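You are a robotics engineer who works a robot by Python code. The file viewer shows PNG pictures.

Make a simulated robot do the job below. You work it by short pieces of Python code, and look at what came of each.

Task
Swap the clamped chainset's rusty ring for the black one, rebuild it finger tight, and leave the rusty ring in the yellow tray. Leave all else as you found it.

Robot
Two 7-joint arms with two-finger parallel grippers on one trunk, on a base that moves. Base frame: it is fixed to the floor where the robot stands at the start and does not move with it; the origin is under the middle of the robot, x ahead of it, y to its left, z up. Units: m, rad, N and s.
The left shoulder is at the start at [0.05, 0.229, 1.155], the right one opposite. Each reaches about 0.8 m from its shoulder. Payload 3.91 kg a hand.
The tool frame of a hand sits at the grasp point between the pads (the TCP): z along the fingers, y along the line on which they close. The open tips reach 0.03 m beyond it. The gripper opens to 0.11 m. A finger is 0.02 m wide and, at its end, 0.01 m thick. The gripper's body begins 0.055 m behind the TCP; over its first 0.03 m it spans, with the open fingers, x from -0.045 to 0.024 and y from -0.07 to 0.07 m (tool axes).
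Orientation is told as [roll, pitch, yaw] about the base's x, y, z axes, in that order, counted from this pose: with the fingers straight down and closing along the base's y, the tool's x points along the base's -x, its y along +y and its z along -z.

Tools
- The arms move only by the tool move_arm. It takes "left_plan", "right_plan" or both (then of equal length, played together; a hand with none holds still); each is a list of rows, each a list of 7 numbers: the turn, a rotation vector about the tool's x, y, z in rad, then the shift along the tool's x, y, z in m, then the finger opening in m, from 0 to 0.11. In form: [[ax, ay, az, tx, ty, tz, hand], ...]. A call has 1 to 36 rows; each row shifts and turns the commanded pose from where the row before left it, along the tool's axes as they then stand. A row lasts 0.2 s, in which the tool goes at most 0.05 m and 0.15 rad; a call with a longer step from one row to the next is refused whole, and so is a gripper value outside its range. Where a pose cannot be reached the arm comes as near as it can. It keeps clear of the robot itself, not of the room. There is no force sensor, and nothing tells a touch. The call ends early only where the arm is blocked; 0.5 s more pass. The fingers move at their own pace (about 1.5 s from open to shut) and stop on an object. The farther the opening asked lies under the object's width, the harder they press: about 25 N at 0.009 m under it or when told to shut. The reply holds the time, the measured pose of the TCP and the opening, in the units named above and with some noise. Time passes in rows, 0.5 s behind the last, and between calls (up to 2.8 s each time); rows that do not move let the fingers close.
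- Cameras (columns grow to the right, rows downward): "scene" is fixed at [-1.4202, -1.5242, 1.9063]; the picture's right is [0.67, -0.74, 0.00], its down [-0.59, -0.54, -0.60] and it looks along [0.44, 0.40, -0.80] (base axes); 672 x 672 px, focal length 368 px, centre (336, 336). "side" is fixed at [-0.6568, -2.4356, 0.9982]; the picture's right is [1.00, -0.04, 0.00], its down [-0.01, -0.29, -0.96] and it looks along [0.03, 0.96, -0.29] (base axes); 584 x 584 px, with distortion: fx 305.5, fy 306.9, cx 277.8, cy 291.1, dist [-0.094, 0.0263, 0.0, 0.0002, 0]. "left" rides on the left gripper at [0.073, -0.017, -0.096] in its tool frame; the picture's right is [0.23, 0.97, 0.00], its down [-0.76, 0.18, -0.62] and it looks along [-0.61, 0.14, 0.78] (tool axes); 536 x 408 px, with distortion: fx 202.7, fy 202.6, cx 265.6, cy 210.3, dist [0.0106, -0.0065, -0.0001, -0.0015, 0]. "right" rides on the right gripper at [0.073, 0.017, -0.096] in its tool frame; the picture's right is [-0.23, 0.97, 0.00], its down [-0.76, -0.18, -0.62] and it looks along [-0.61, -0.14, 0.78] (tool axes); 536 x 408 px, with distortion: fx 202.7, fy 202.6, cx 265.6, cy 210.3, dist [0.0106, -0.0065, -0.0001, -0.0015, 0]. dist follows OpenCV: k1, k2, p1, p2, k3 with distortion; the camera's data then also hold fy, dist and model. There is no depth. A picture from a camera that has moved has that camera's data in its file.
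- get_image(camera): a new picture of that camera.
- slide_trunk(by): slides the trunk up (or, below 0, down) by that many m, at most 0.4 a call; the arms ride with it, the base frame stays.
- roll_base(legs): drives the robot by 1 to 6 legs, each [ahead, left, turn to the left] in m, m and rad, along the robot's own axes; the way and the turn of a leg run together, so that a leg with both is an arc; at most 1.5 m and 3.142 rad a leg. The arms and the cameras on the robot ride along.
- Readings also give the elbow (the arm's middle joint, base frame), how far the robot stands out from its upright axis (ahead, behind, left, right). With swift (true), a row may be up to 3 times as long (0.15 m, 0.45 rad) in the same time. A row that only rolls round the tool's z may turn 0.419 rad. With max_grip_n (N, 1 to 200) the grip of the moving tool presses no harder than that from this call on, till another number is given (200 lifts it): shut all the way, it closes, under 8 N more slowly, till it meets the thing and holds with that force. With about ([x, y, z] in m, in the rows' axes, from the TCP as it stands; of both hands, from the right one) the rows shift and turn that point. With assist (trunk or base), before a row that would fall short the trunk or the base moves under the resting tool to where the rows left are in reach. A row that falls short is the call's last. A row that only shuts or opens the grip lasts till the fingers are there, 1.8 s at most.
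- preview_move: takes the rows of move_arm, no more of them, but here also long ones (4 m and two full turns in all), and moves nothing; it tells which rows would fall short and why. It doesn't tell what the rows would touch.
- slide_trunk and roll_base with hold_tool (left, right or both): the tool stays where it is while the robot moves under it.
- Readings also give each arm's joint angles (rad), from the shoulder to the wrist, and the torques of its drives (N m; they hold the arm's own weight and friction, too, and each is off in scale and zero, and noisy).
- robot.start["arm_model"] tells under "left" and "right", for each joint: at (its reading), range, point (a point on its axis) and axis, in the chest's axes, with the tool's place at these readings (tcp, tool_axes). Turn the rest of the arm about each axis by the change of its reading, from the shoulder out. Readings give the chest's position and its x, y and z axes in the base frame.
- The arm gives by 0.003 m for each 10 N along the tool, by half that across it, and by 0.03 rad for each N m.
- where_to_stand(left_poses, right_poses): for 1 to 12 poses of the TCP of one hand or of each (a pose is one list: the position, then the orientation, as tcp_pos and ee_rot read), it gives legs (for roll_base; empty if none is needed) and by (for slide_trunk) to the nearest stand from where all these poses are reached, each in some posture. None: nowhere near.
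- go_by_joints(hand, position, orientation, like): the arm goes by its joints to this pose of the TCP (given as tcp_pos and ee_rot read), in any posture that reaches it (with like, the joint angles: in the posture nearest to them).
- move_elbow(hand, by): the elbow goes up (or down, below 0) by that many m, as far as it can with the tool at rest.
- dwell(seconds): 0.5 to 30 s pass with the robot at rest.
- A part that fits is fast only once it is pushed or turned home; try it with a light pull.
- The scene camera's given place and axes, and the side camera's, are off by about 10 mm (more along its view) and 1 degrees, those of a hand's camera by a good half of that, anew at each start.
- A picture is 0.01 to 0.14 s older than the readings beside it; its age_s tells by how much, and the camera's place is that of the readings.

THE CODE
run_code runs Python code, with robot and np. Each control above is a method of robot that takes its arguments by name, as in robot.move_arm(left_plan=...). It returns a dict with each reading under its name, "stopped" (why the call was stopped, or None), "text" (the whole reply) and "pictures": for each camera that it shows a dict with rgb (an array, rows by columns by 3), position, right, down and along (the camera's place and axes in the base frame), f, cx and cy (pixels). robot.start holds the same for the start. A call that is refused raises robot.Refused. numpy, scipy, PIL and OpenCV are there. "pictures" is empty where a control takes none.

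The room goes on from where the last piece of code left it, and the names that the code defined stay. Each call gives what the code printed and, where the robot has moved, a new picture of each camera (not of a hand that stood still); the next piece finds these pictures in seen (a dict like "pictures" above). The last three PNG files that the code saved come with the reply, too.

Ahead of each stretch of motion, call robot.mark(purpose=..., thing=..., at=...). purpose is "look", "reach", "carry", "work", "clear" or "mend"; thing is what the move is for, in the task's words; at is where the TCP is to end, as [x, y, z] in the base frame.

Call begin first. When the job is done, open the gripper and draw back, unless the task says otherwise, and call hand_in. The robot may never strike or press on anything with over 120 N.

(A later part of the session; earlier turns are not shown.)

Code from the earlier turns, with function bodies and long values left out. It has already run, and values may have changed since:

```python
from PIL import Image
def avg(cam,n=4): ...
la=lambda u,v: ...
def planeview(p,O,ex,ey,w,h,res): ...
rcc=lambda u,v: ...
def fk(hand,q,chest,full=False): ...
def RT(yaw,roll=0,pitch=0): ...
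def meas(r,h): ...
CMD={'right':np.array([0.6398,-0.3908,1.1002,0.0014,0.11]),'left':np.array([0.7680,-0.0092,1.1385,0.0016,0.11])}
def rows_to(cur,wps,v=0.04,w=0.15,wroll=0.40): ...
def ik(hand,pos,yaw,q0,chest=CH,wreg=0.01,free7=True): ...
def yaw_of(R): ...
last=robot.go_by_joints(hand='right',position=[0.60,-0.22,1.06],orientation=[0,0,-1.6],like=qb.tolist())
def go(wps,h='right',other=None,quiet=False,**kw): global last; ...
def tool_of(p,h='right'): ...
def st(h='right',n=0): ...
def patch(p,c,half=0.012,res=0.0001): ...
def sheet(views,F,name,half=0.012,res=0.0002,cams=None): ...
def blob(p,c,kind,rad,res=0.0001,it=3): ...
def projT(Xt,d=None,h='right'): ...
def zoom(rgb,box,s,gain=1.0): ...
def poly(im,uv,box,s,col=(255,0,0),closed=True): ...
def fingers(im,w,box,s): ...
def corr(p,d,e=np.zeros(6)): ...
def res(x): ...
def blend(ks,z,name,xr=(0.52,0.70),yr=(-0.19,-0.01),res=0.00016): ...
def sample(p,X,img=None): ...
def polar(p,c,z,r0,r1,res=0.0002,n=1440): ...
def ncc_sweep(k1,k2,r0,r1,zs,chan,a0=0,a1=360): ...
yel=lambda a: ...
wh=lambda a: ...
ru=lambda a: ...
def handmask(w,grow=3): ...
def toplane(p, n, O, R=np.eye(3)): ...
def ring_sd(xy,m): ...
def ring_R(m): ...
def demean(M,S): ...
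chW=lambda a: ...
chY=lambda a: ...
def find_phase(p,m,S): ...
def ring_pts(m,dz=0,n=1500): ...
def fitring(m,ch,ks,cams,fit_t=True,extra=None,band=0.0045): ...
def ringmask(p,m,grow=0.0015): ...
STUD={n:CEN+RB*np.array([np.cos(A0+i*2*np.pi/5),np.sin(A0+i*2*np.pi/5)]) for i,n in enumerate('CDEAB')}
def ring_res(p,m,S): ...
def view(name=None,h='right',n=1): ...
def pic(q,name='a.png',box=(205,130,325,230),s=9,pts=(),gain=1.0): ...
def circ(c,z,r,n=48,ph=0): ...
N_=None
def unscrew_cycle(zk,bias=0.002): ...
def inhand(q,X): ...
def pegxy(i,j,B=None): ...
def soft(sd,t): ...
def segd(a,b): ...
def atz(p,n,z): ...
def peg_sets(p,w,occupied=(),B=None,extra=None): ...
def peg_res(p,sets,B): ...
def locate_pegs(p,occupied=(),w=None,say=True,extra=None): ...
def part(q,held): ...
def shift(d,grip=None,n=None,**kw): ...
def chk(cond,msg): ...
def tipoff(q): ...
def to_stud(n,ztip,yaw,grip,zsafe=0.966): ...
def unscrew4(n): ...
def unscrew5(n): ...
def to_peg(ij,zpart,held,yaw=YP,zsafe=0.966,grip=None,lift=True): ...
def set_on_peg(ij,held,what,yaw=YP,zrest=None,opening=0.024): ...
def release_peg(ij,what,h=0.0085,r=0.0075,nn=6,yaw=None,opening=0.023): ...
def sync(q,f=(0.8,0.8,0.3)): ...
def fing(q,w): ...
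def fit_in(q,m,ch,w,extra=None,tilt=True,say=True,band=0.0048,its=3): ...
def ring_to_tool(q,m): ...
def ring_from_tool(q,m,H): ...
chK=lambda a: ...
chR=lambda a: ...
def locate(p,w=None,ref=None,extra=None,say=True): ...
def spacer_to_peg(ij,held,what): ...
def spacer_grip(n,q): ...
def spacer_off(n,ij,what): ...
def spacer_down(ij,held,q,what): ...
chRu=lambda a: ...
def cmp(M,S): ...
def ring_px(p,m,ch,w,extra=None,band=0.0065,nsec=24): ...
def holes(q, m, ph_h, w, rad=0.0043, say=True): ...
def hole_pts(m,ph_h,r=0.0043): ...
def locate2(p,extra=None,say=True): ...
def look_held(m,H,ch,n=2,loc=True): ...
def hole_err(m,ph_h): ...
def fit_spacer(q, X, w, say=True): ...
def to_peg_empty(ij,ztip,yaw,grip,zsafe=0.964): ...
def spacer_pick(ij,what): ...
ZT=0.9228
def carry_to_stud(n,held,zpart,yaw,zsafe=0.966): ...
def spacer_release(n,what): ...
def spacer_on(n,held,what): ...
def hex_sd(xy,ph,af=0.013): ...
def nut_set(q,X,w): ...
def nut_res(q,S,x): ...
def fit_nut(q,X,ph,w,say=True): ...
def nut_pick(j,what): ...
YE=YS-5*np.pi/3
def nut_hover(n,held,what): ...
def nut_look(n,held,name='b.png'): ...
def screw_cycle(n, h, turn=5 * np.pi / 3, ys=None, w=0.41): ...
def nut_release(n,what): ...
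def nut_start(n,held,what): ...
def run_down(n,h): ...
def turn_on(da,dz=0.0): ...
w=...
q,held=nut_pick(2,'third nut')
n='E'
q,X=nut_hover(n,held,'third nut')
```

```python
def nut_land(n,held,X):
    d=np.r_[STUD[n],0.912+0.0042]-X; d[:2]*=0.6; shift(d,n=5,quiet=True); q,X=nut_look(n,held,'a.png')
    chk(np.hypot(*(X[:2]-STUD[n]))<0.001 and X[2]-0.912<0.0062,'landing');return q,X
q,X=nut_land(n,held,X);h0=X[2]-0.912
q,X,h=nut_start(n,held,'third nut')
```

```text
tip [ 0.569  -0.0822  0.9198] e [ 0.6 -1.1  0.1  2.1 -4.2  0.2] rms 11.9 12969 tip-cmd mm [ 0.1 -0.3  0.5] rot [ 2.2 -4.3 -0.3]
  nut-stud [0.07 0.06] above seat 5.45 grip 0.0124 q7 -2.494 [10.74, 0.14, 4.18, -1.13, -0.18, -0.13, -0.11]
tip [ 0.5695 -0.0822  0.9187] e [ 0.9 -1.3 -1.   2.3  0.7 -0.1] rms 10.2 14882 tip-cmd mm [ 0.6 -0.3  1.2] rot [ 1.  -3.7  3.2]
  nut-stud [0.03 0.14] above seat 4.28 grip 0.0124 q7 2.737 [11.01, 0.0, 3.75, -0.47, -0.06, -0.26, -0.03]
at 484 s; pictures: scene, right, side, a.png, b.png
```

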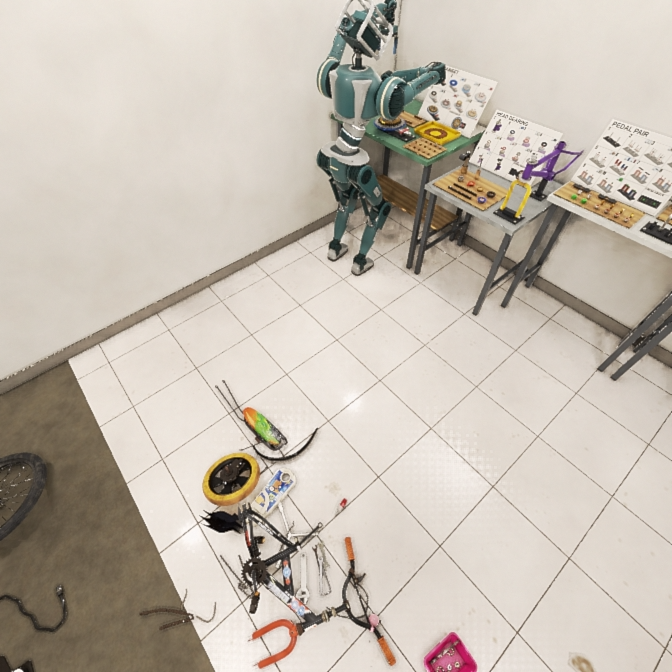

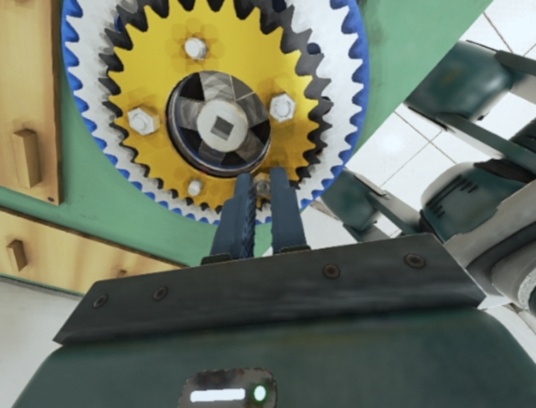

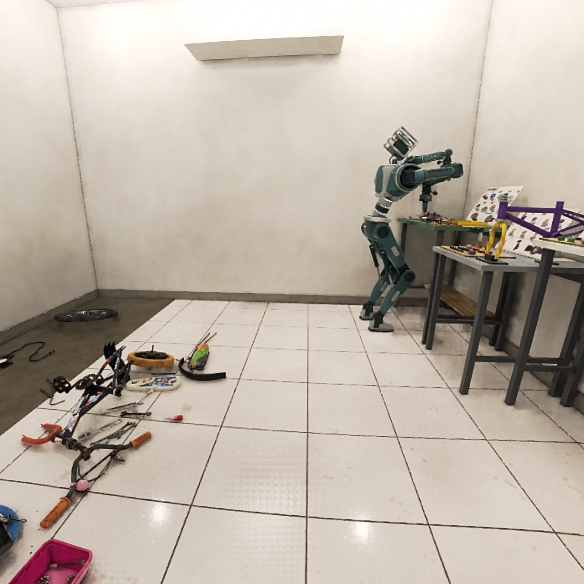

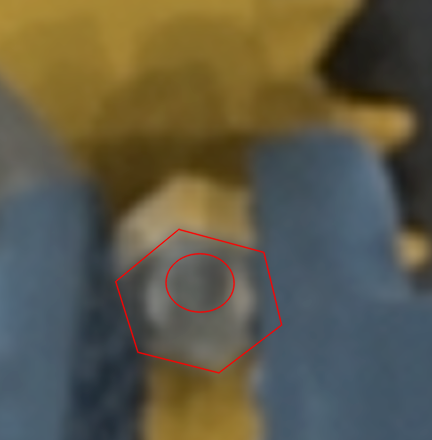

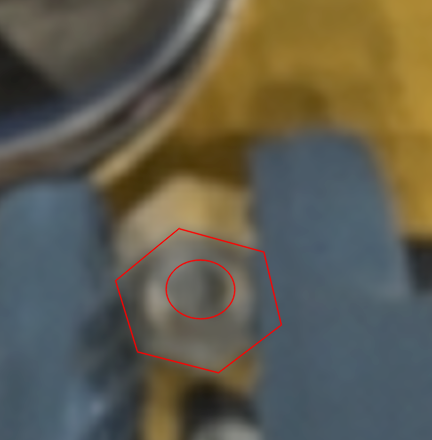

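```python
def run_tight(n,h):
    for k in range(4):
        q,h=screw_cycle(n,h);w=last['right_grip_width']
        chk((w<0.0129 or k==3) and np.abs(q['tip'][:2]-STUD[n]).max()<0.002,'stroke')
        e=q['tip'][2]+0.03-CMD['right'][2]
        if e<-0.001: CMD['right'][2]+=0.7*(e+0.0005)
    if w<0.0135:
        lag=max(0,w-0.0124)/0.0065
        q,_=screw_cycle(n,0.0002,turn=0.7,ys=YE+lag+np.pi,w=0.35);w=last['right_grip_width']
        while w<0.0135 and CMD['right'][3]>-3.6: t,w=turn_on(0.25)
    q=locate(view(n=2))
    pic(q,'a.png',box=(235,150,295,210),s=8,gain=1.2,pts=[circ(STUD[n],0.9205,0.0075,6,CMD['right'][3]),circ(STUD[n],ZT,0.003)])
    return q
q=run_tight(n,h)
```

```text
tip [ 0.5692 -0.0819  0.9164] e [ 0.4 -1.6  0.6  1.   0.4 -0.4] rms 11.1 15205 tip-cmd mm [ 0.3  0.  -1.5] rot [ 5.7  0.3 -0.4]
  off axis [-0.1 -0. ] grip 0.0124 tau [12.64, 1.34, 5.01, -1.59, -0.35, 0.48, -0.08]
tip [ 0.5691 -0.0817  0.9166] e [ 0.3 -1.6  0.5  1.2  0.2  0.3] rms 10.6 15101 tip-cmd mm [ 0.2  0.2 -0.3] rot [5.9 1.3 1.3]
  off axis [-0.2  0.1] grip 0.0124 tau [13.29, 1.02, 4.71, -1.53, -0.26, 0.58, -0.02]
tip [ 0.569  -0.0816  0.9154] e [ 1.2 -1.2  0.3  2.4  0.8  1.4] rms 10.5 15234 tip-cmd mm [ 0.1  0.3 -0.5] rot [ 7.7  0.5 -0.4]
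  off axis [-0.2  0.2] grip 0.0124 tau [12.74, 0.96, 4.6, -1.24, -0.11, 0.43, -0.01]
tip [ 0.5695 -0.0823  0.914 ] e [ 0.5 -1.   0.1  1.4  2.8  2.2] rms 10.3 15601 tip-cmd mm [ 0.6 -0.4 -0.8] rot [1.6 0.6 3.8]
  off axis [ 0.2 -0.4] grip 0.0141 tau [11.58, -0.1, 4.45, -0.43, -0.16, -0.06, 0.08]
tip [ 0.5695 -0.0823  0.914 ] e [ 0.5 -1.   0.1  1.4  2.8  2.2] rms 11.0 15603 tip-cmd mm [ 0.6 -0.4 -0.8] rot [1.7 0.6 3.9]
at 512 s; pictures: scene, right, side, a.png
```

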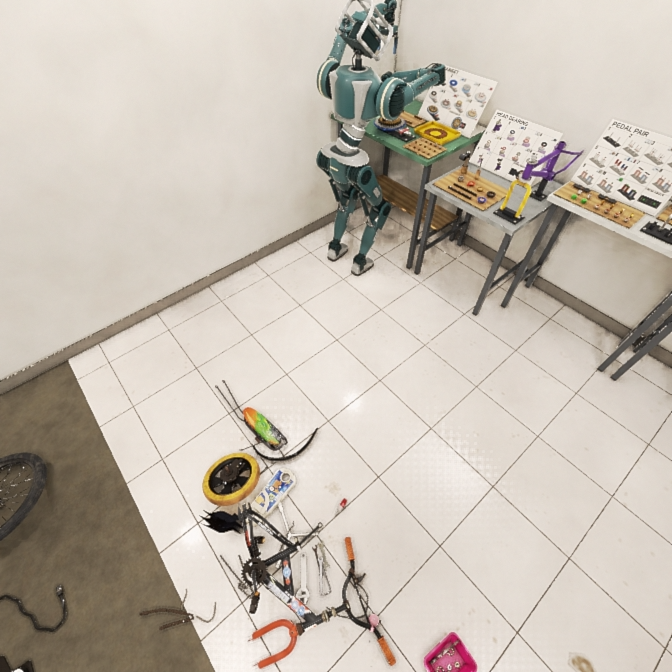

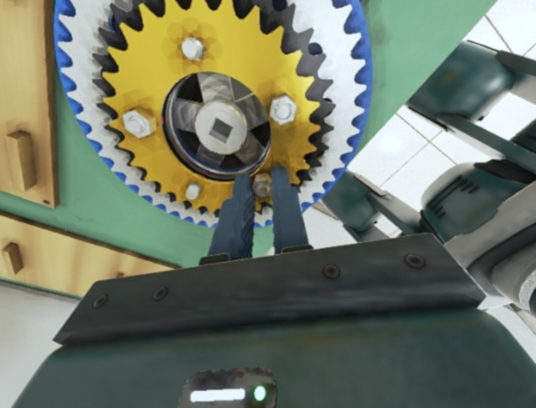

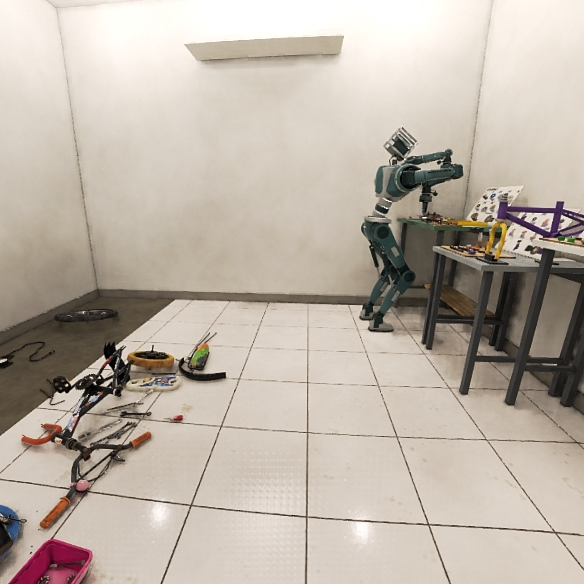

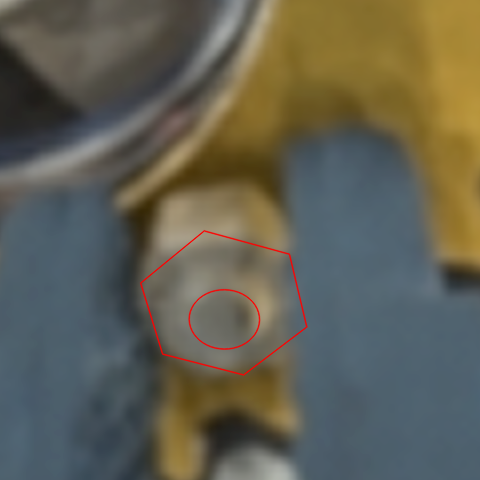

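```python
nut_release('E','third nut')
q,held=nut_pick(3,'fourth nut')
n='B';q,X=nut_hover(n,held,'fourth nut')
```

```text
tip [ 0.5963 -0.4524  0.8741] e [ 0.3 -0.5  0.5 -0.2 -1.9 -0.5] rms 9.9 20 tip-cmd mm [ 0.6  0.2 -1.4] rot [ 3.  -3.   2.9]
  nut top [ 0.5951 -0.4523  0.8735] turn -1.714 rms 10.5 460
  vs map [0.0056 0.0032]
tip [ 0.5955 -0.4518  0.8687] e [ 0.2 -1.1  1.4 -2.4  0.2  1.9] rms 9.7 19 tip-cmd mm [ 0.5  0.7 -0.1] rot [ 2.  -1.2  1.9]
held [-0.4856 -0.3011 33.7034] [-0.4274 -0.1861 33.7036] grip 0.0123
tip [ 0.6285 -0.1378  0.9301] e [-0.9 -0.6 -0.8  0.9 -0.8 -0.6] rms 9.9 10138 tip-cmd mm [ 0.4  0.7 -0.4] rot [ 2.9 -6.5 -2.2]
  nut-stud [0.47 0.7 ] above seat 14.4 grip 0.0123 q7 -2.744 [12.57, -0.68, 5.24, -0.59, -0.02, 0.02, 0.03]
at 524 s; pictures: scene, right, side, a.png, b.png
```

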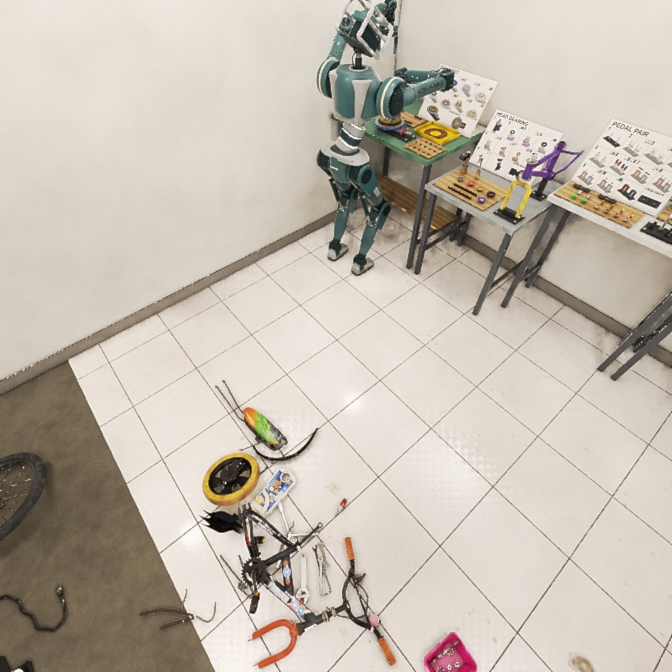

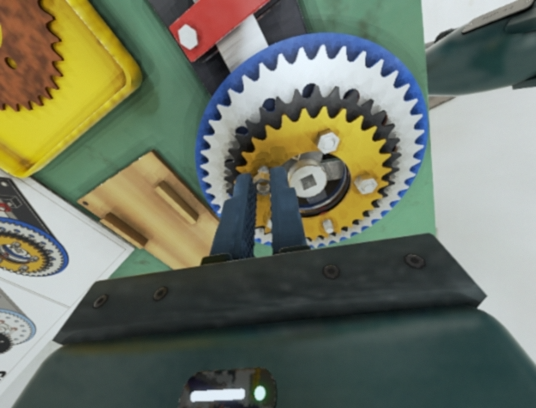

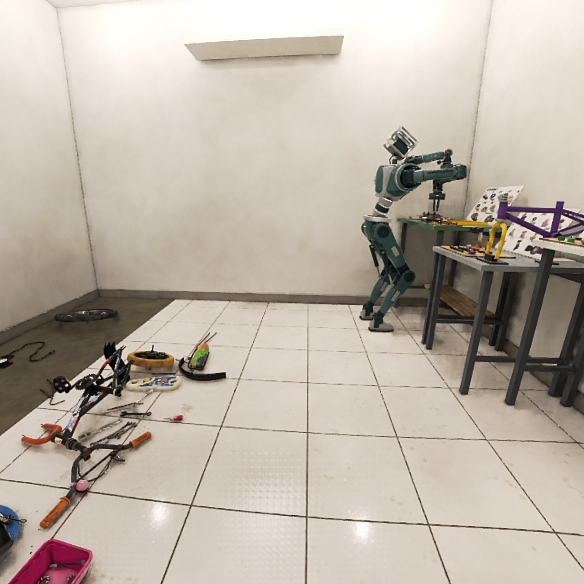

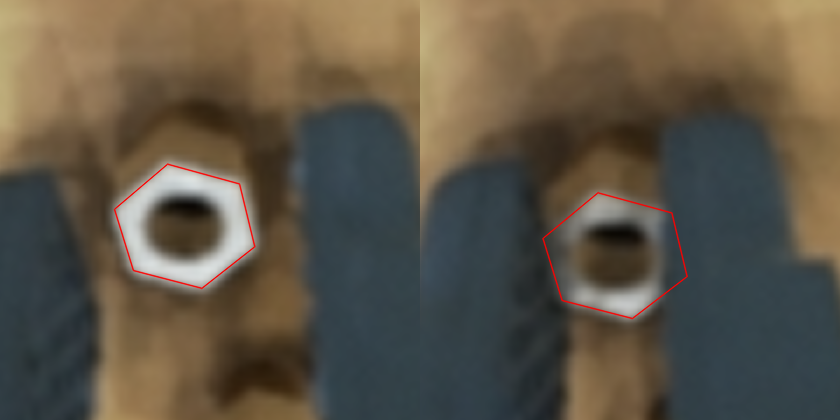

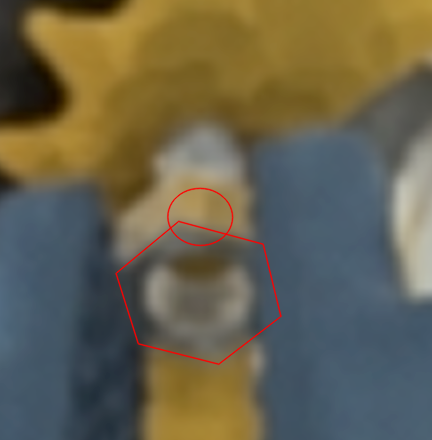

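```python
q,X=nut_land(n,held,X);h0=X[2]-0.912
q,X,h=nut_start(n,held,'fourth nut')
```

```text
tip [ 0.6283 -0.1382  0.9206] e [-0.4 -0.5 -0.1  1.9 -1.8 -0. ] rms 10.1 10712 tip-cmd mm [0.5 0.6 0.3] rot [ 1.7 -5.7 -3.3]
  nut-stud [0.23 0.23] above seat 4.91 grip 0.0123 q7 -2.74 [11.43, -1.2, 4.74, -0.81, -0.07, -0.21, -0.04]
tip [ 0.6284 -0.1382  0.9194] e [-0.5 -0.7  0.3  1.4 -1.3 -0.3] rms 11.7 7959 tip-cmd mm [0.6 0.7 0.9] rot [ 4.8 -3.5  1.3]
  nut-stud [-0.15  0.41] above seat 3.66 grip 0.0123 q7 2.477 [11.59, -0.36, 4.21, -0.76, -0.18, -0.32, -0.04]
at 528 s; pictures: scene, right, side, a.png, b.png
```

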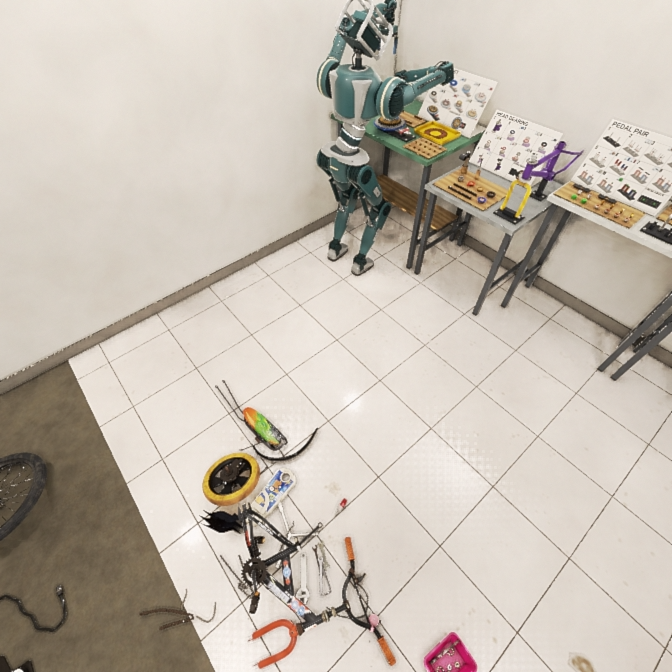

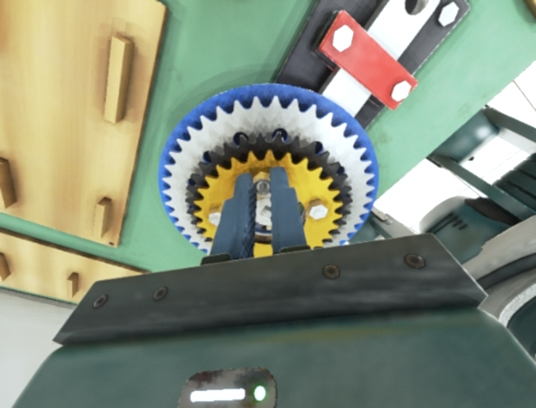

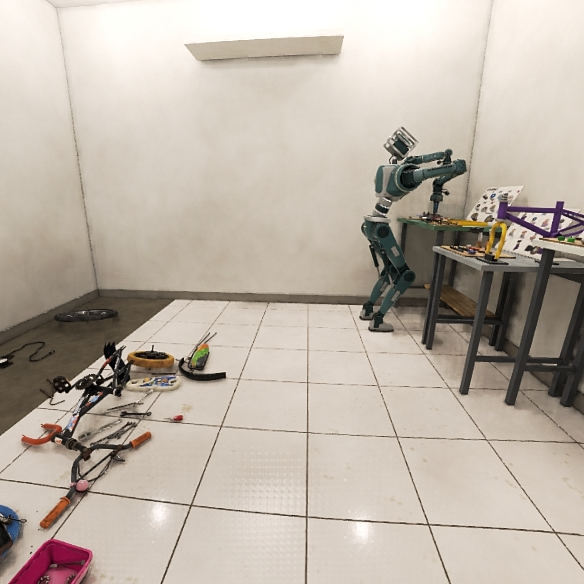

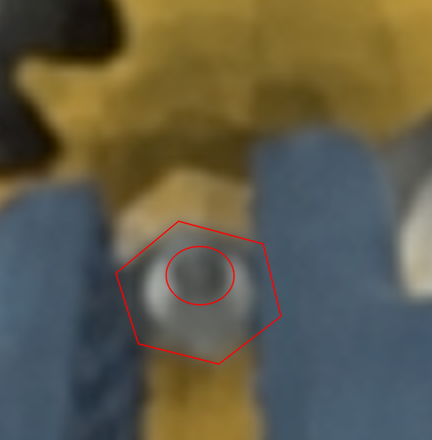

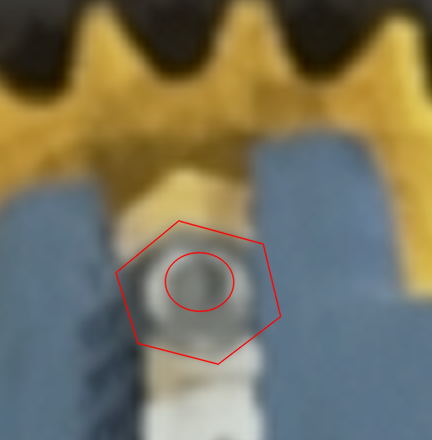

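```python
q=run_tight(n,0.0041)
```

```text
tip [ 0.6285 -0.1384  0.9159] e [-0.7 -0.8 -0.8  1.7 -1.5  0.8] rms 12.7 8044 tip-cmd mm [ 0.7  0.5 -1.8] rot [ 4.9 -4.5 -0.3]
  off axis [ 0.1 -0.3] grip 0.0123 tau [13.05, 0.19, 4.99, -0.7, 0.21, 0.26, -0.06]
tip [ 0.6285 -0.1384  0.9158] e [-0.3  0.  -1.   2.4  0.7 -0.5] rms 10.2 8047 tip-cmd mm [ 0.8  0.4 -0.9] rot [ 6.5 -5.4 -1.8]
  off axis [ 0.2 -0.3] grip 0.0123 tau [12.71, 0.72, 4.63, -0.19, 0.2, 0.38, 0.01]
tip [ 0.6284 -0.1382  0.9144] e [ 0.2 -0.2 -0.3  2.7  0.1 -0.6] rms 10.9 8080 tip-cmd mm [ 0.6  0.7 -1.3] rot [ 3.9 -7.9 -0.9]
  off axis [-0.  -0.1] grip 0.0123 tau [12.86, 0.05, 4.98, -1.08, 0.07, 0.07, -0.04]
tip [ 0.6284 -0.1383  0.9137] e [-1.3 -1.6 -0.1  1.  -1.8  0.3] rms 10.3 8081 tip-cmd mm [ 0.6  0.6 -0.9] rot [ 1.5 -7.8  7. ]
  off axis [-0.  -0.2] grip 0.0128 tau [12.25, -0.26, 3.96, -0.9, 0.46, 0.49, 0.19]
tip [ 0.6284 -0.1398  0.9137] e [ 0.3  0.1  0.4 -0.8 -2.5 -0.3] rms 12.7 15112 tip-cmd mm [ 0.6 -0.9 -1. ] rot [ 0.5 -3.2 -3. ]
  off axis [ 0.  -1.7] grip 0.0139 tau [13.54, 0.06, 5.21, -0.6, -0.02, -0.02, -0.03]
tip [ 0.6284 -0.1398  0.9137] e [ 0.3  0.1  0.4 -0.8 -2.5 -0.3] rms 12.9 15112 tip-cmd mm [ 0.6 -0.9 -1. ] rot [ 0.5 -3.2 -3. ]
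at 560 s; pictures: scene, right, side, a.png
```

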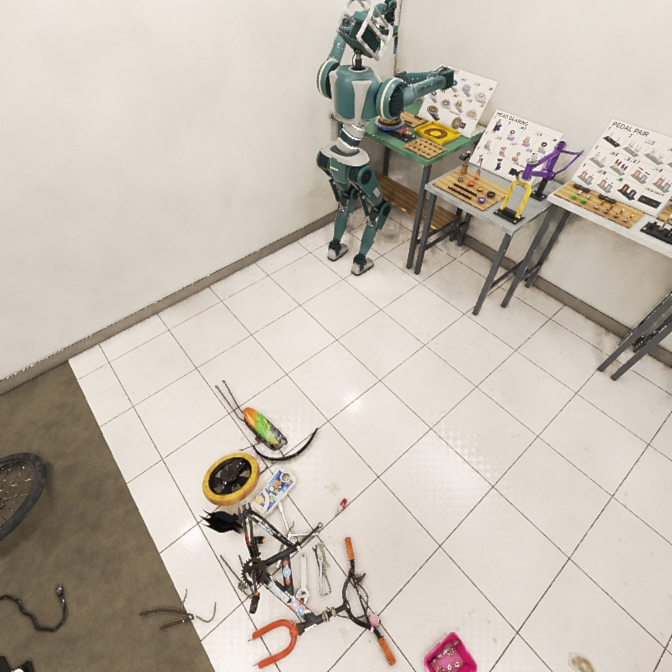

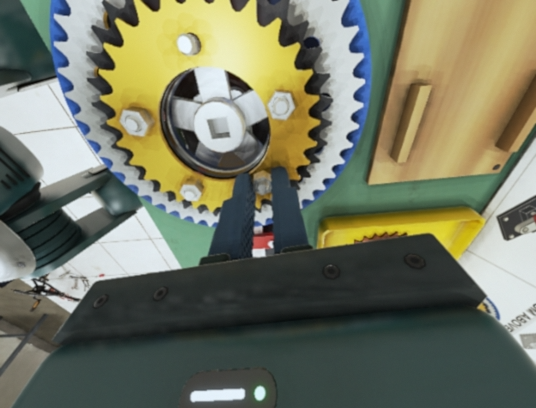

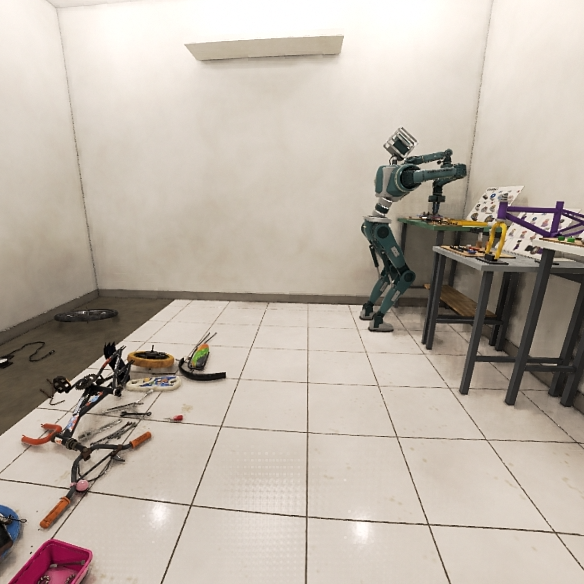

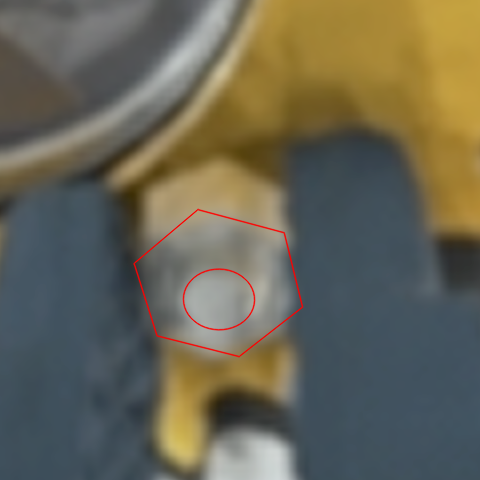

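```python
nut_release('B','fourth nut')
q,held=nut_pick(4,'fifth nut')
n='D';q,X=nut_hover(n,held,'fifth nut')
```

```text
tip [ 0.5915 -0.4881  0.8754] e [ 0.5 -0.5  0.8 -0.1 -2.7  0.4] rms 10.5 18 tip-cmd mm [ 0.6  0.3 -0.1] rot [ 2.8 -1.6  3.5]
  nut top [ 0.5913 -0.4884  0.8735] turn -1.713 rms 11.7 452
  vs map [ 0.166  -0.8838]
tip [ 0.5907 -0.4878  0.8661] e [ 0.1 -0.4  0.5  1.3  0.2 -0. ] rms 9.7 18 tip-cmd mm [-0.1  0.8 -1.5] rot [ 3.8 -1.8  3.8]
held [-0.5667  0.6595 31.0487] [-0.4146 -0.1311 31.0484] grip 0.0121
tip [ 0.6137 -0.0579  0.9251] e [ 1.8 -0.2 -0.6  2.7  0.3 -0.4] rms 10.7 12896 tip-cmd mm [ 0.4  0.3 -2.7] rot [ 4.7 -3.7 -1. ]
  nut-stud [0.43 0.3 ] above seat 12.09 grip 0.0121 q7 -2.635 [12.94, -0.11, 5.54, -1.17, 0.01, 0.01, -0.02]
at 571 s; pictures: scene, right, side, a.png, b.png
```

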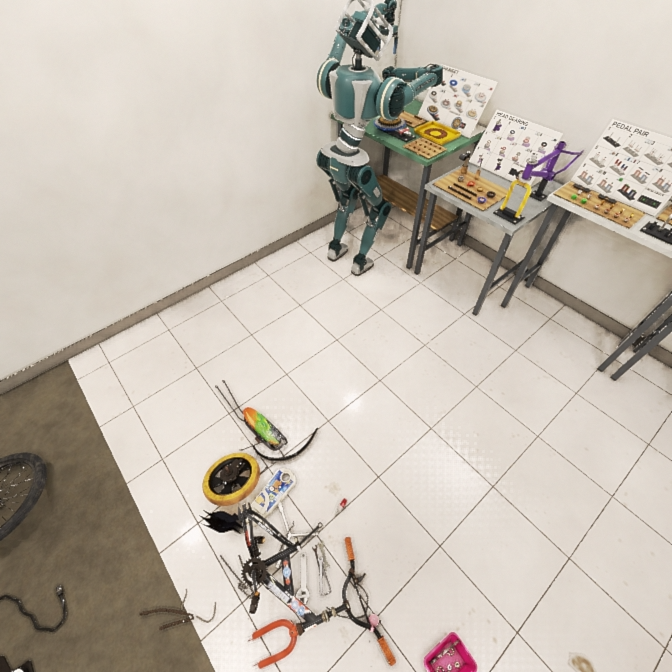

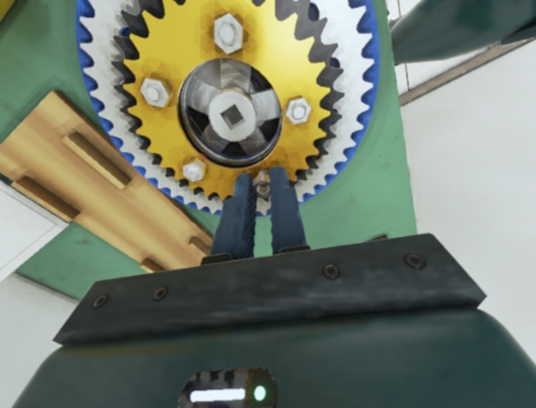

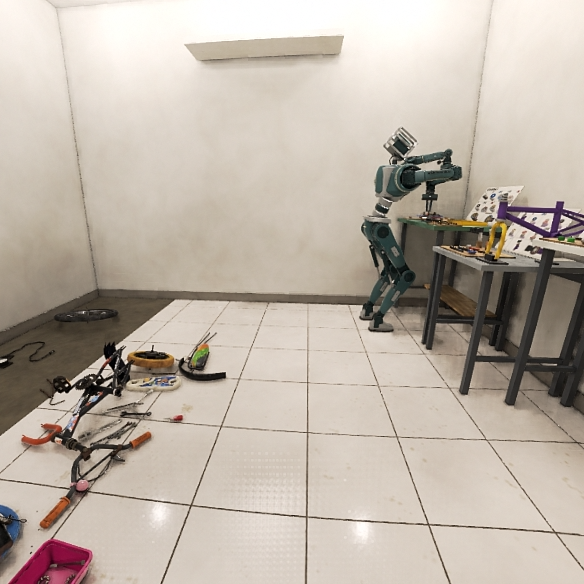

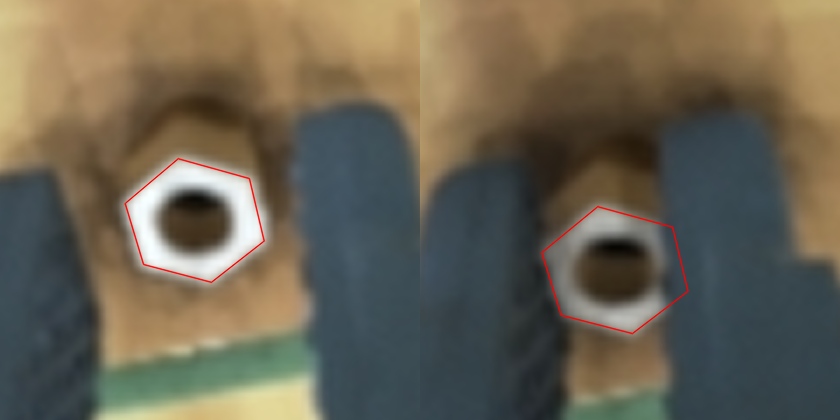

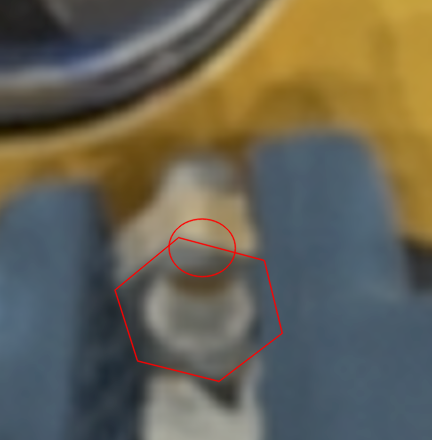

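```python
q,X=nut_land(n,held,X);h0=X[2]-0.912
q,X,h=nut_start(n,held,'fifth nut')
```

```text
tip [ 0.6134 -0.0584  0.9186] e [ 0.7 -1.5  0.7  3.2 -1.  -0.1] rms 10.5 13699 tip-cmd mm [ 0.4 -0.  -1.4] rot [ 4.6 -2.6 -0.9]
  nut-stud [ 0.11 -0.2 ] above seat 5.54 grip 0.0121 q7 -2.635 [12.45, 1.24, 4.86, -0.91, -0.32, 0.27, -0.13]
tip [ 0.6139 -0.0583  0.9172] e [ 0.5 -0.9 -0.3  2.4  1.5  2. ] rms 11.6 14008 tip-cmd mm [ 0.9  0.1 -0.9] rot [ 7.7 -2.4  3.2]
  nut-stud [0.13 0.01] above seat 4.19 grip 0.0121 q7 2.553 [11.91, 0.83, 3.3, -1.27, 0.03, 0.24, -0.01]
at 575 s; pictures: scene, right, side, a.png, b.png
```

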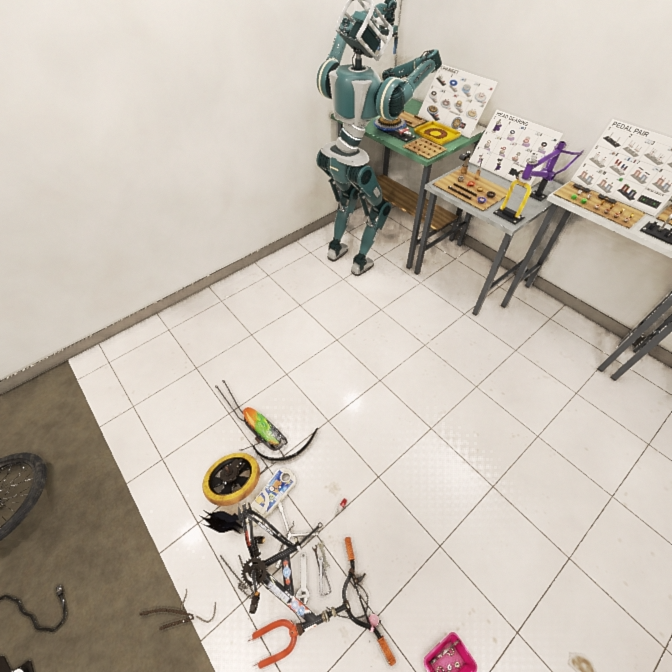

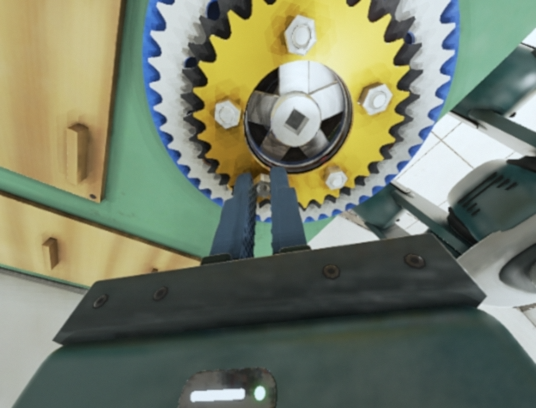

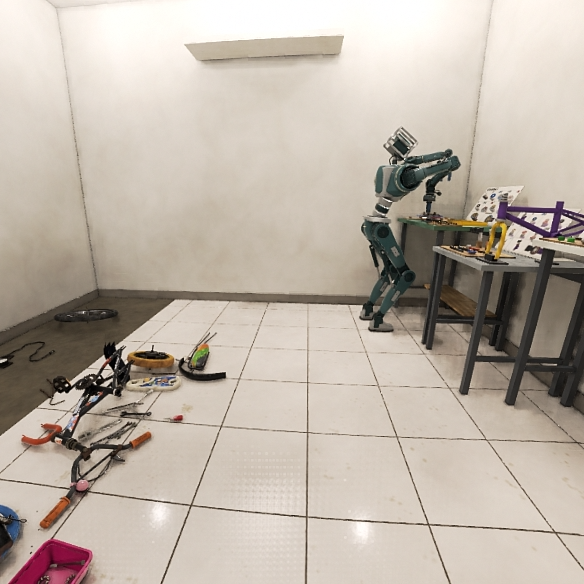

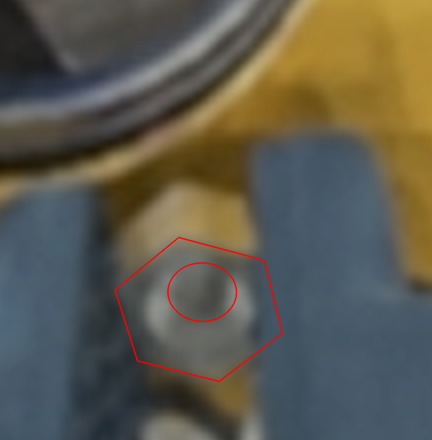

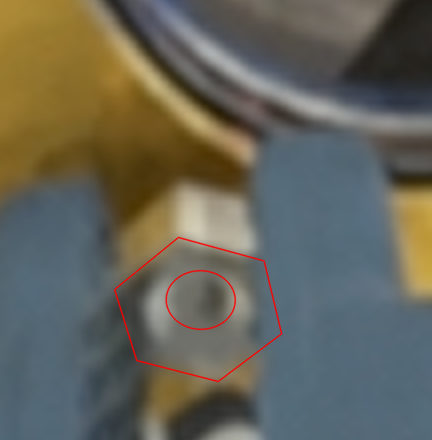

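```python
CMD['right'][2]-=0.0014
q=run_tight(n,h)
```

```text
tip [ 0.6142 -0.0587  0.9169] e [ 0.5 -0.9 -0.2  2.4  1.2  0. ] rms 11.6 14161 tip-cmd mm [ 1.2 -0.3 -1. ] rot [ 7.2 -2.3  0.9]
  off axis [ 0.6 -0.9] grip 0.0121 tau [12.15, 1.14, 4.83, -1.3, 0.38, 0.41, -0.09]
tip [ 0.6143 -0.0588  0.9153] e [ 1.6 -1.1  1.2  4.9  3.6 -0.1] rms 11.5 14386 tip-cmd mm [ 1.2 -0.4 -1.5] rot [ 6.  -2.2  2.8]
  off axis [ 0.6 -1. ] grip 0.0121 tau [12.73, 0.69, 4.47, -0.78, 0.23, 0.21, -0.01]
tip [ 0.6139 -0.0583  0.9151] e [ 2.2 -0.8  0.2  4.1  2.8  0.3] rms 10.5 14216 tip-cmd mm [ 0.9  0.1 -0.6] rot [ 4.  -2.8  0.3]
  off axis [ 0.3 -0.4] grip 0.0121 tau [13.07, 1.15, 4.35, -0.95, 0.3, 0.38, -0.03]
tip [ 0.6138 -0.0581  0.9141] e [ 0.4 -0.6  1.4  4.6  2.5  2.6] rms 11.0 14264 tip-cmd mm [ 0.7  0.3 -0.6] rot [ 8.4 -2.   7.1]
  off axis [ 0.1 -0.2] grip 0.0126 tau [12.42, 0.96, 3.94, -0.93, 0.32, 0.5, 0.15]
tip [ 0.6136 -0.0586  0.9138] e [ 0.8 -0.5 -1.4  1.6  1.1  0.7] rms 12.4 8291 tip-cmd mm [ 0.6 -0.2 -0.9] rot [ 5.7  2.8 -1. ]
  off axis [-0.  -0.7] grip 0.0134 tau [13.64, -0.12, 5.48, -0.59, 0.02, -0.08, -0.06]
yaw -1.864 meas [0.0, 0.005, -1.861] q7 0.368 grip 0.0123 tau [12.97, 0.15, 4.73, -0.69, -0.01, -0.04, -0.02]
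yaw -2.114 meas [-0.004, 0.001, -2.106] q7 0.609 grip 0.0134 tau [13.2, 0.72, 5.19, -1.17, 0.05, 0.0, 0.14]
yaw -2.364 meas [-0.006, -0.001, -2.358] q7 0.857 grip 0.0139 tau [13.91, 2.05, 4.73, -1.8, -0.35, 0.23, 0.05]
tip [ 0.6129 -0.0587  0.9135] e [ 1.4 -0.7 -0.9 -0.   0.1  0.2] rms 11.1 9842 tip-cmd mm [-0.2 -0.3 -1.3] rot [6.5 4.5 4.9]
at 609 s; pictures: scene, right, side, a.png
```

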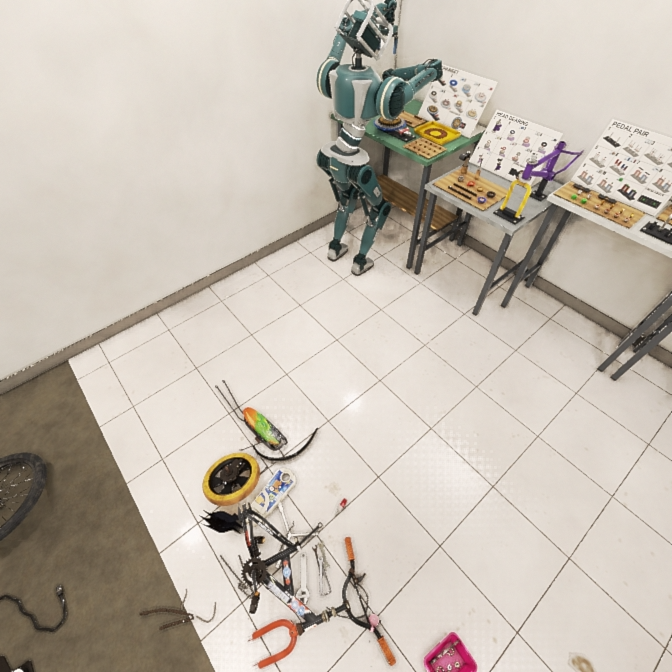

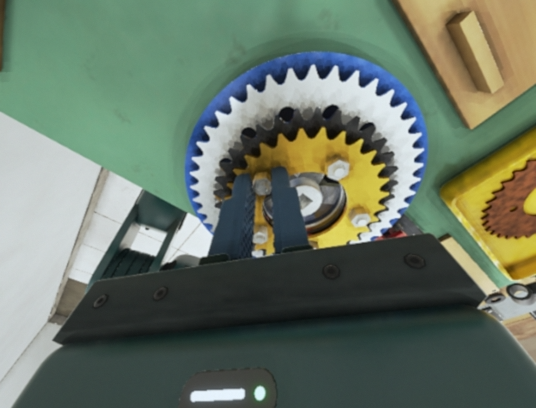

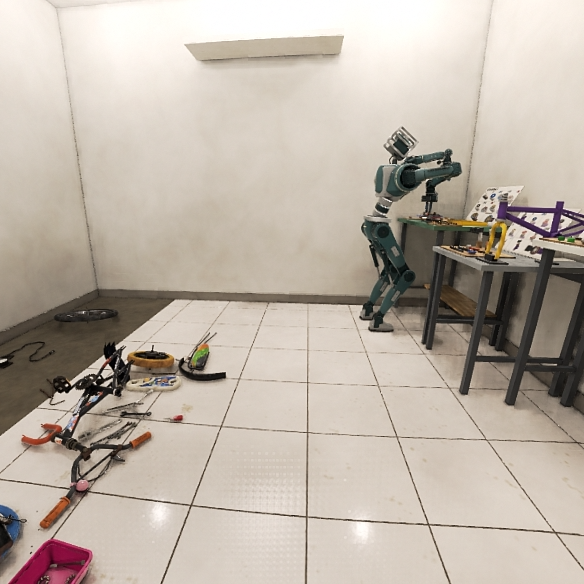

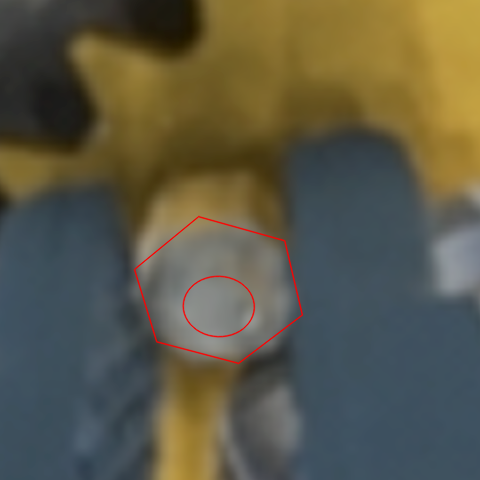

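```python
robot.mark(purpose='clear',thing='rebuilt chainset',at=[0.555,-0.15,1.06])
go([[N_,N_,N_,N_,0.023,{'n':1}],[N_,N_,0.966,N_,N_,{'n':1}],[0.575,-0.125,0.99,N_,0.07,{'v':0.03}]],quiet=True)
q=locate(view('final1',n=6))
pts=[]
for k in 'ABCDE':
    pts+= [circ(STUD[k],0.9205,0.0075),circ(STUD[k],ZT,0.003)]
im0=pic(q,None,box=(170,20,370,200),s=4,gain=1.0,pts=[]);im1=pic(q,None,box=(170,20,370,200),s=4,gain=1.0,pts=pts)
Image.fromarray(np.hstack([im0,im1])).save('a.png')
```

```text
tip [ 0.574  -0.1258  0.9594] e [ 0.7 -0.9  0.3  0.8 -0.7  0.8] rms 9.9 10369 tip-cmd mm [-1.  -0.8 -0.6] rot [ 4.7 -5.9  1. ]
at 611 s; pictures: scene, right, side, a.png
```

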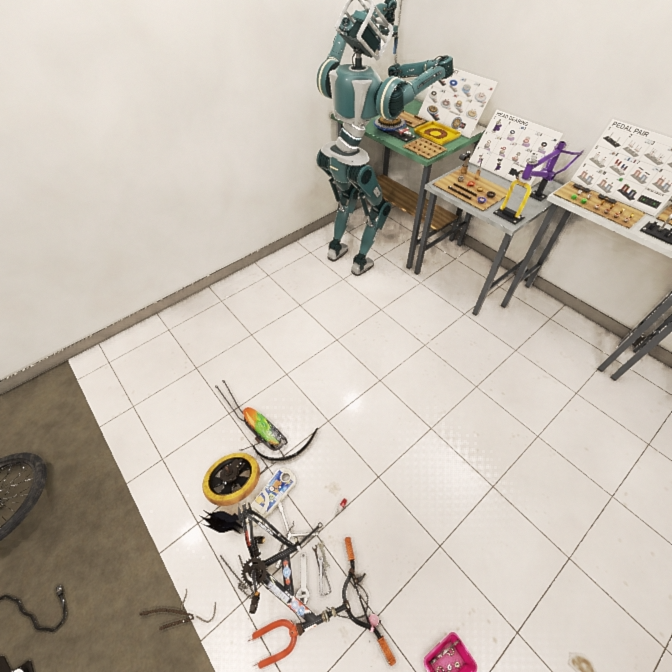

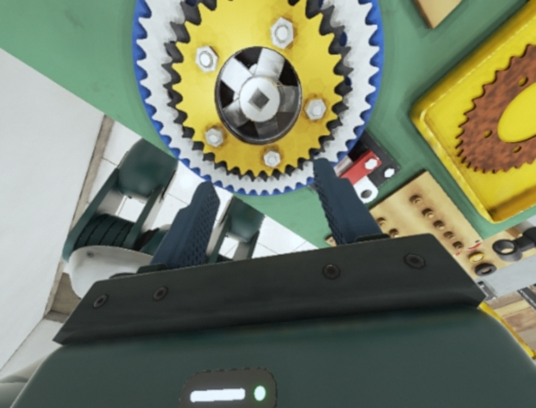

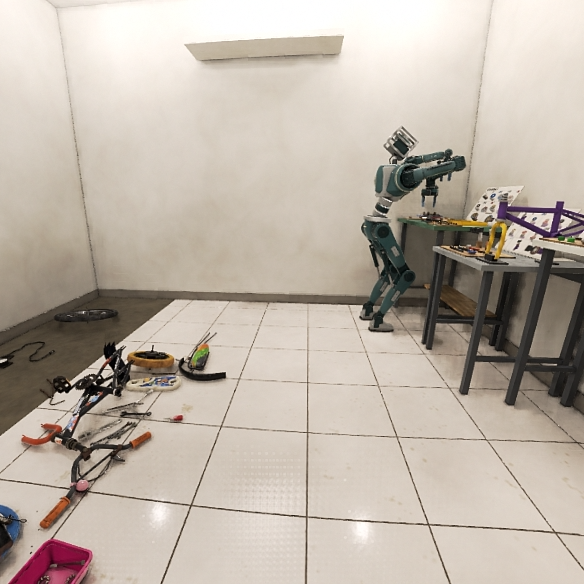

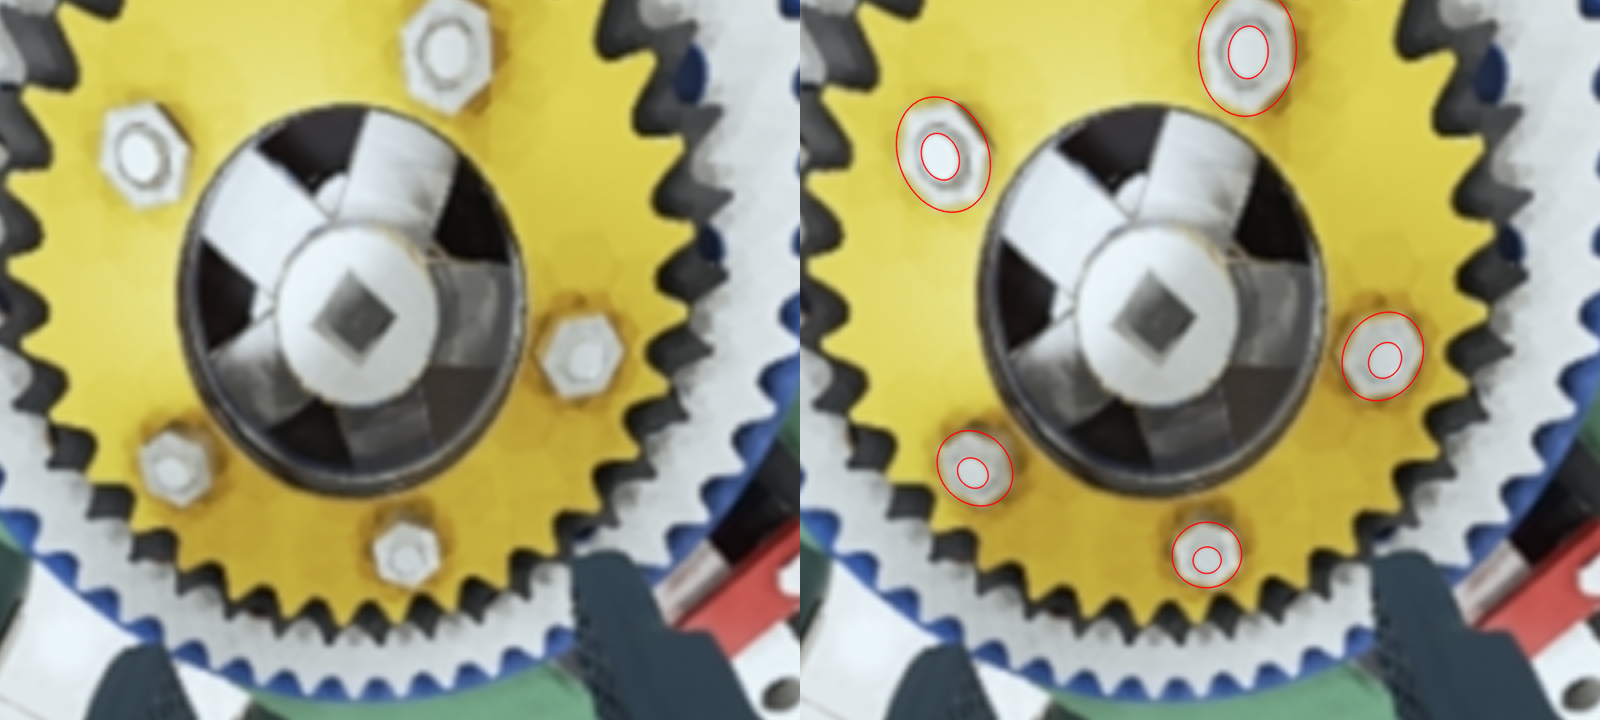

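```python
go([[0.555,-0.15,1.07,N_,0.11,{'v':0.03}]])
p=avg('right',4);Image.fromarray(p['rgb']).resize((1072,816),Image.LANCZOS).save('a.png')
s=avg('scene',4)['rgb'];s0=robot.start['pictures']['scene']['rgb']
box=(350,40,672,300)
Image.fromarray(np.hstack([np.array(Image.fromarray(x).crop(box).resize((805,650),Image.LANCZOS)) for x in (s0,s)])).save('b.png')
```

```text
t 612.2 rows 3 cmd [ 0.555  -0.15    1.07   -2.3636  0.11  ] grip 0.1101 tcp [0.5545, -0.149, 1.0716] [0.001, 0.005, -2.363] 
   q [2.047, 0.468, -1.634, 2.171, -1.138, 1.463, 0.89] tau [10.26, -0.58, 4.41, -2.42, 0.07, 0.05, 0.04]
at 612 s; pictures: scene, right, side, a.png, b.png
```

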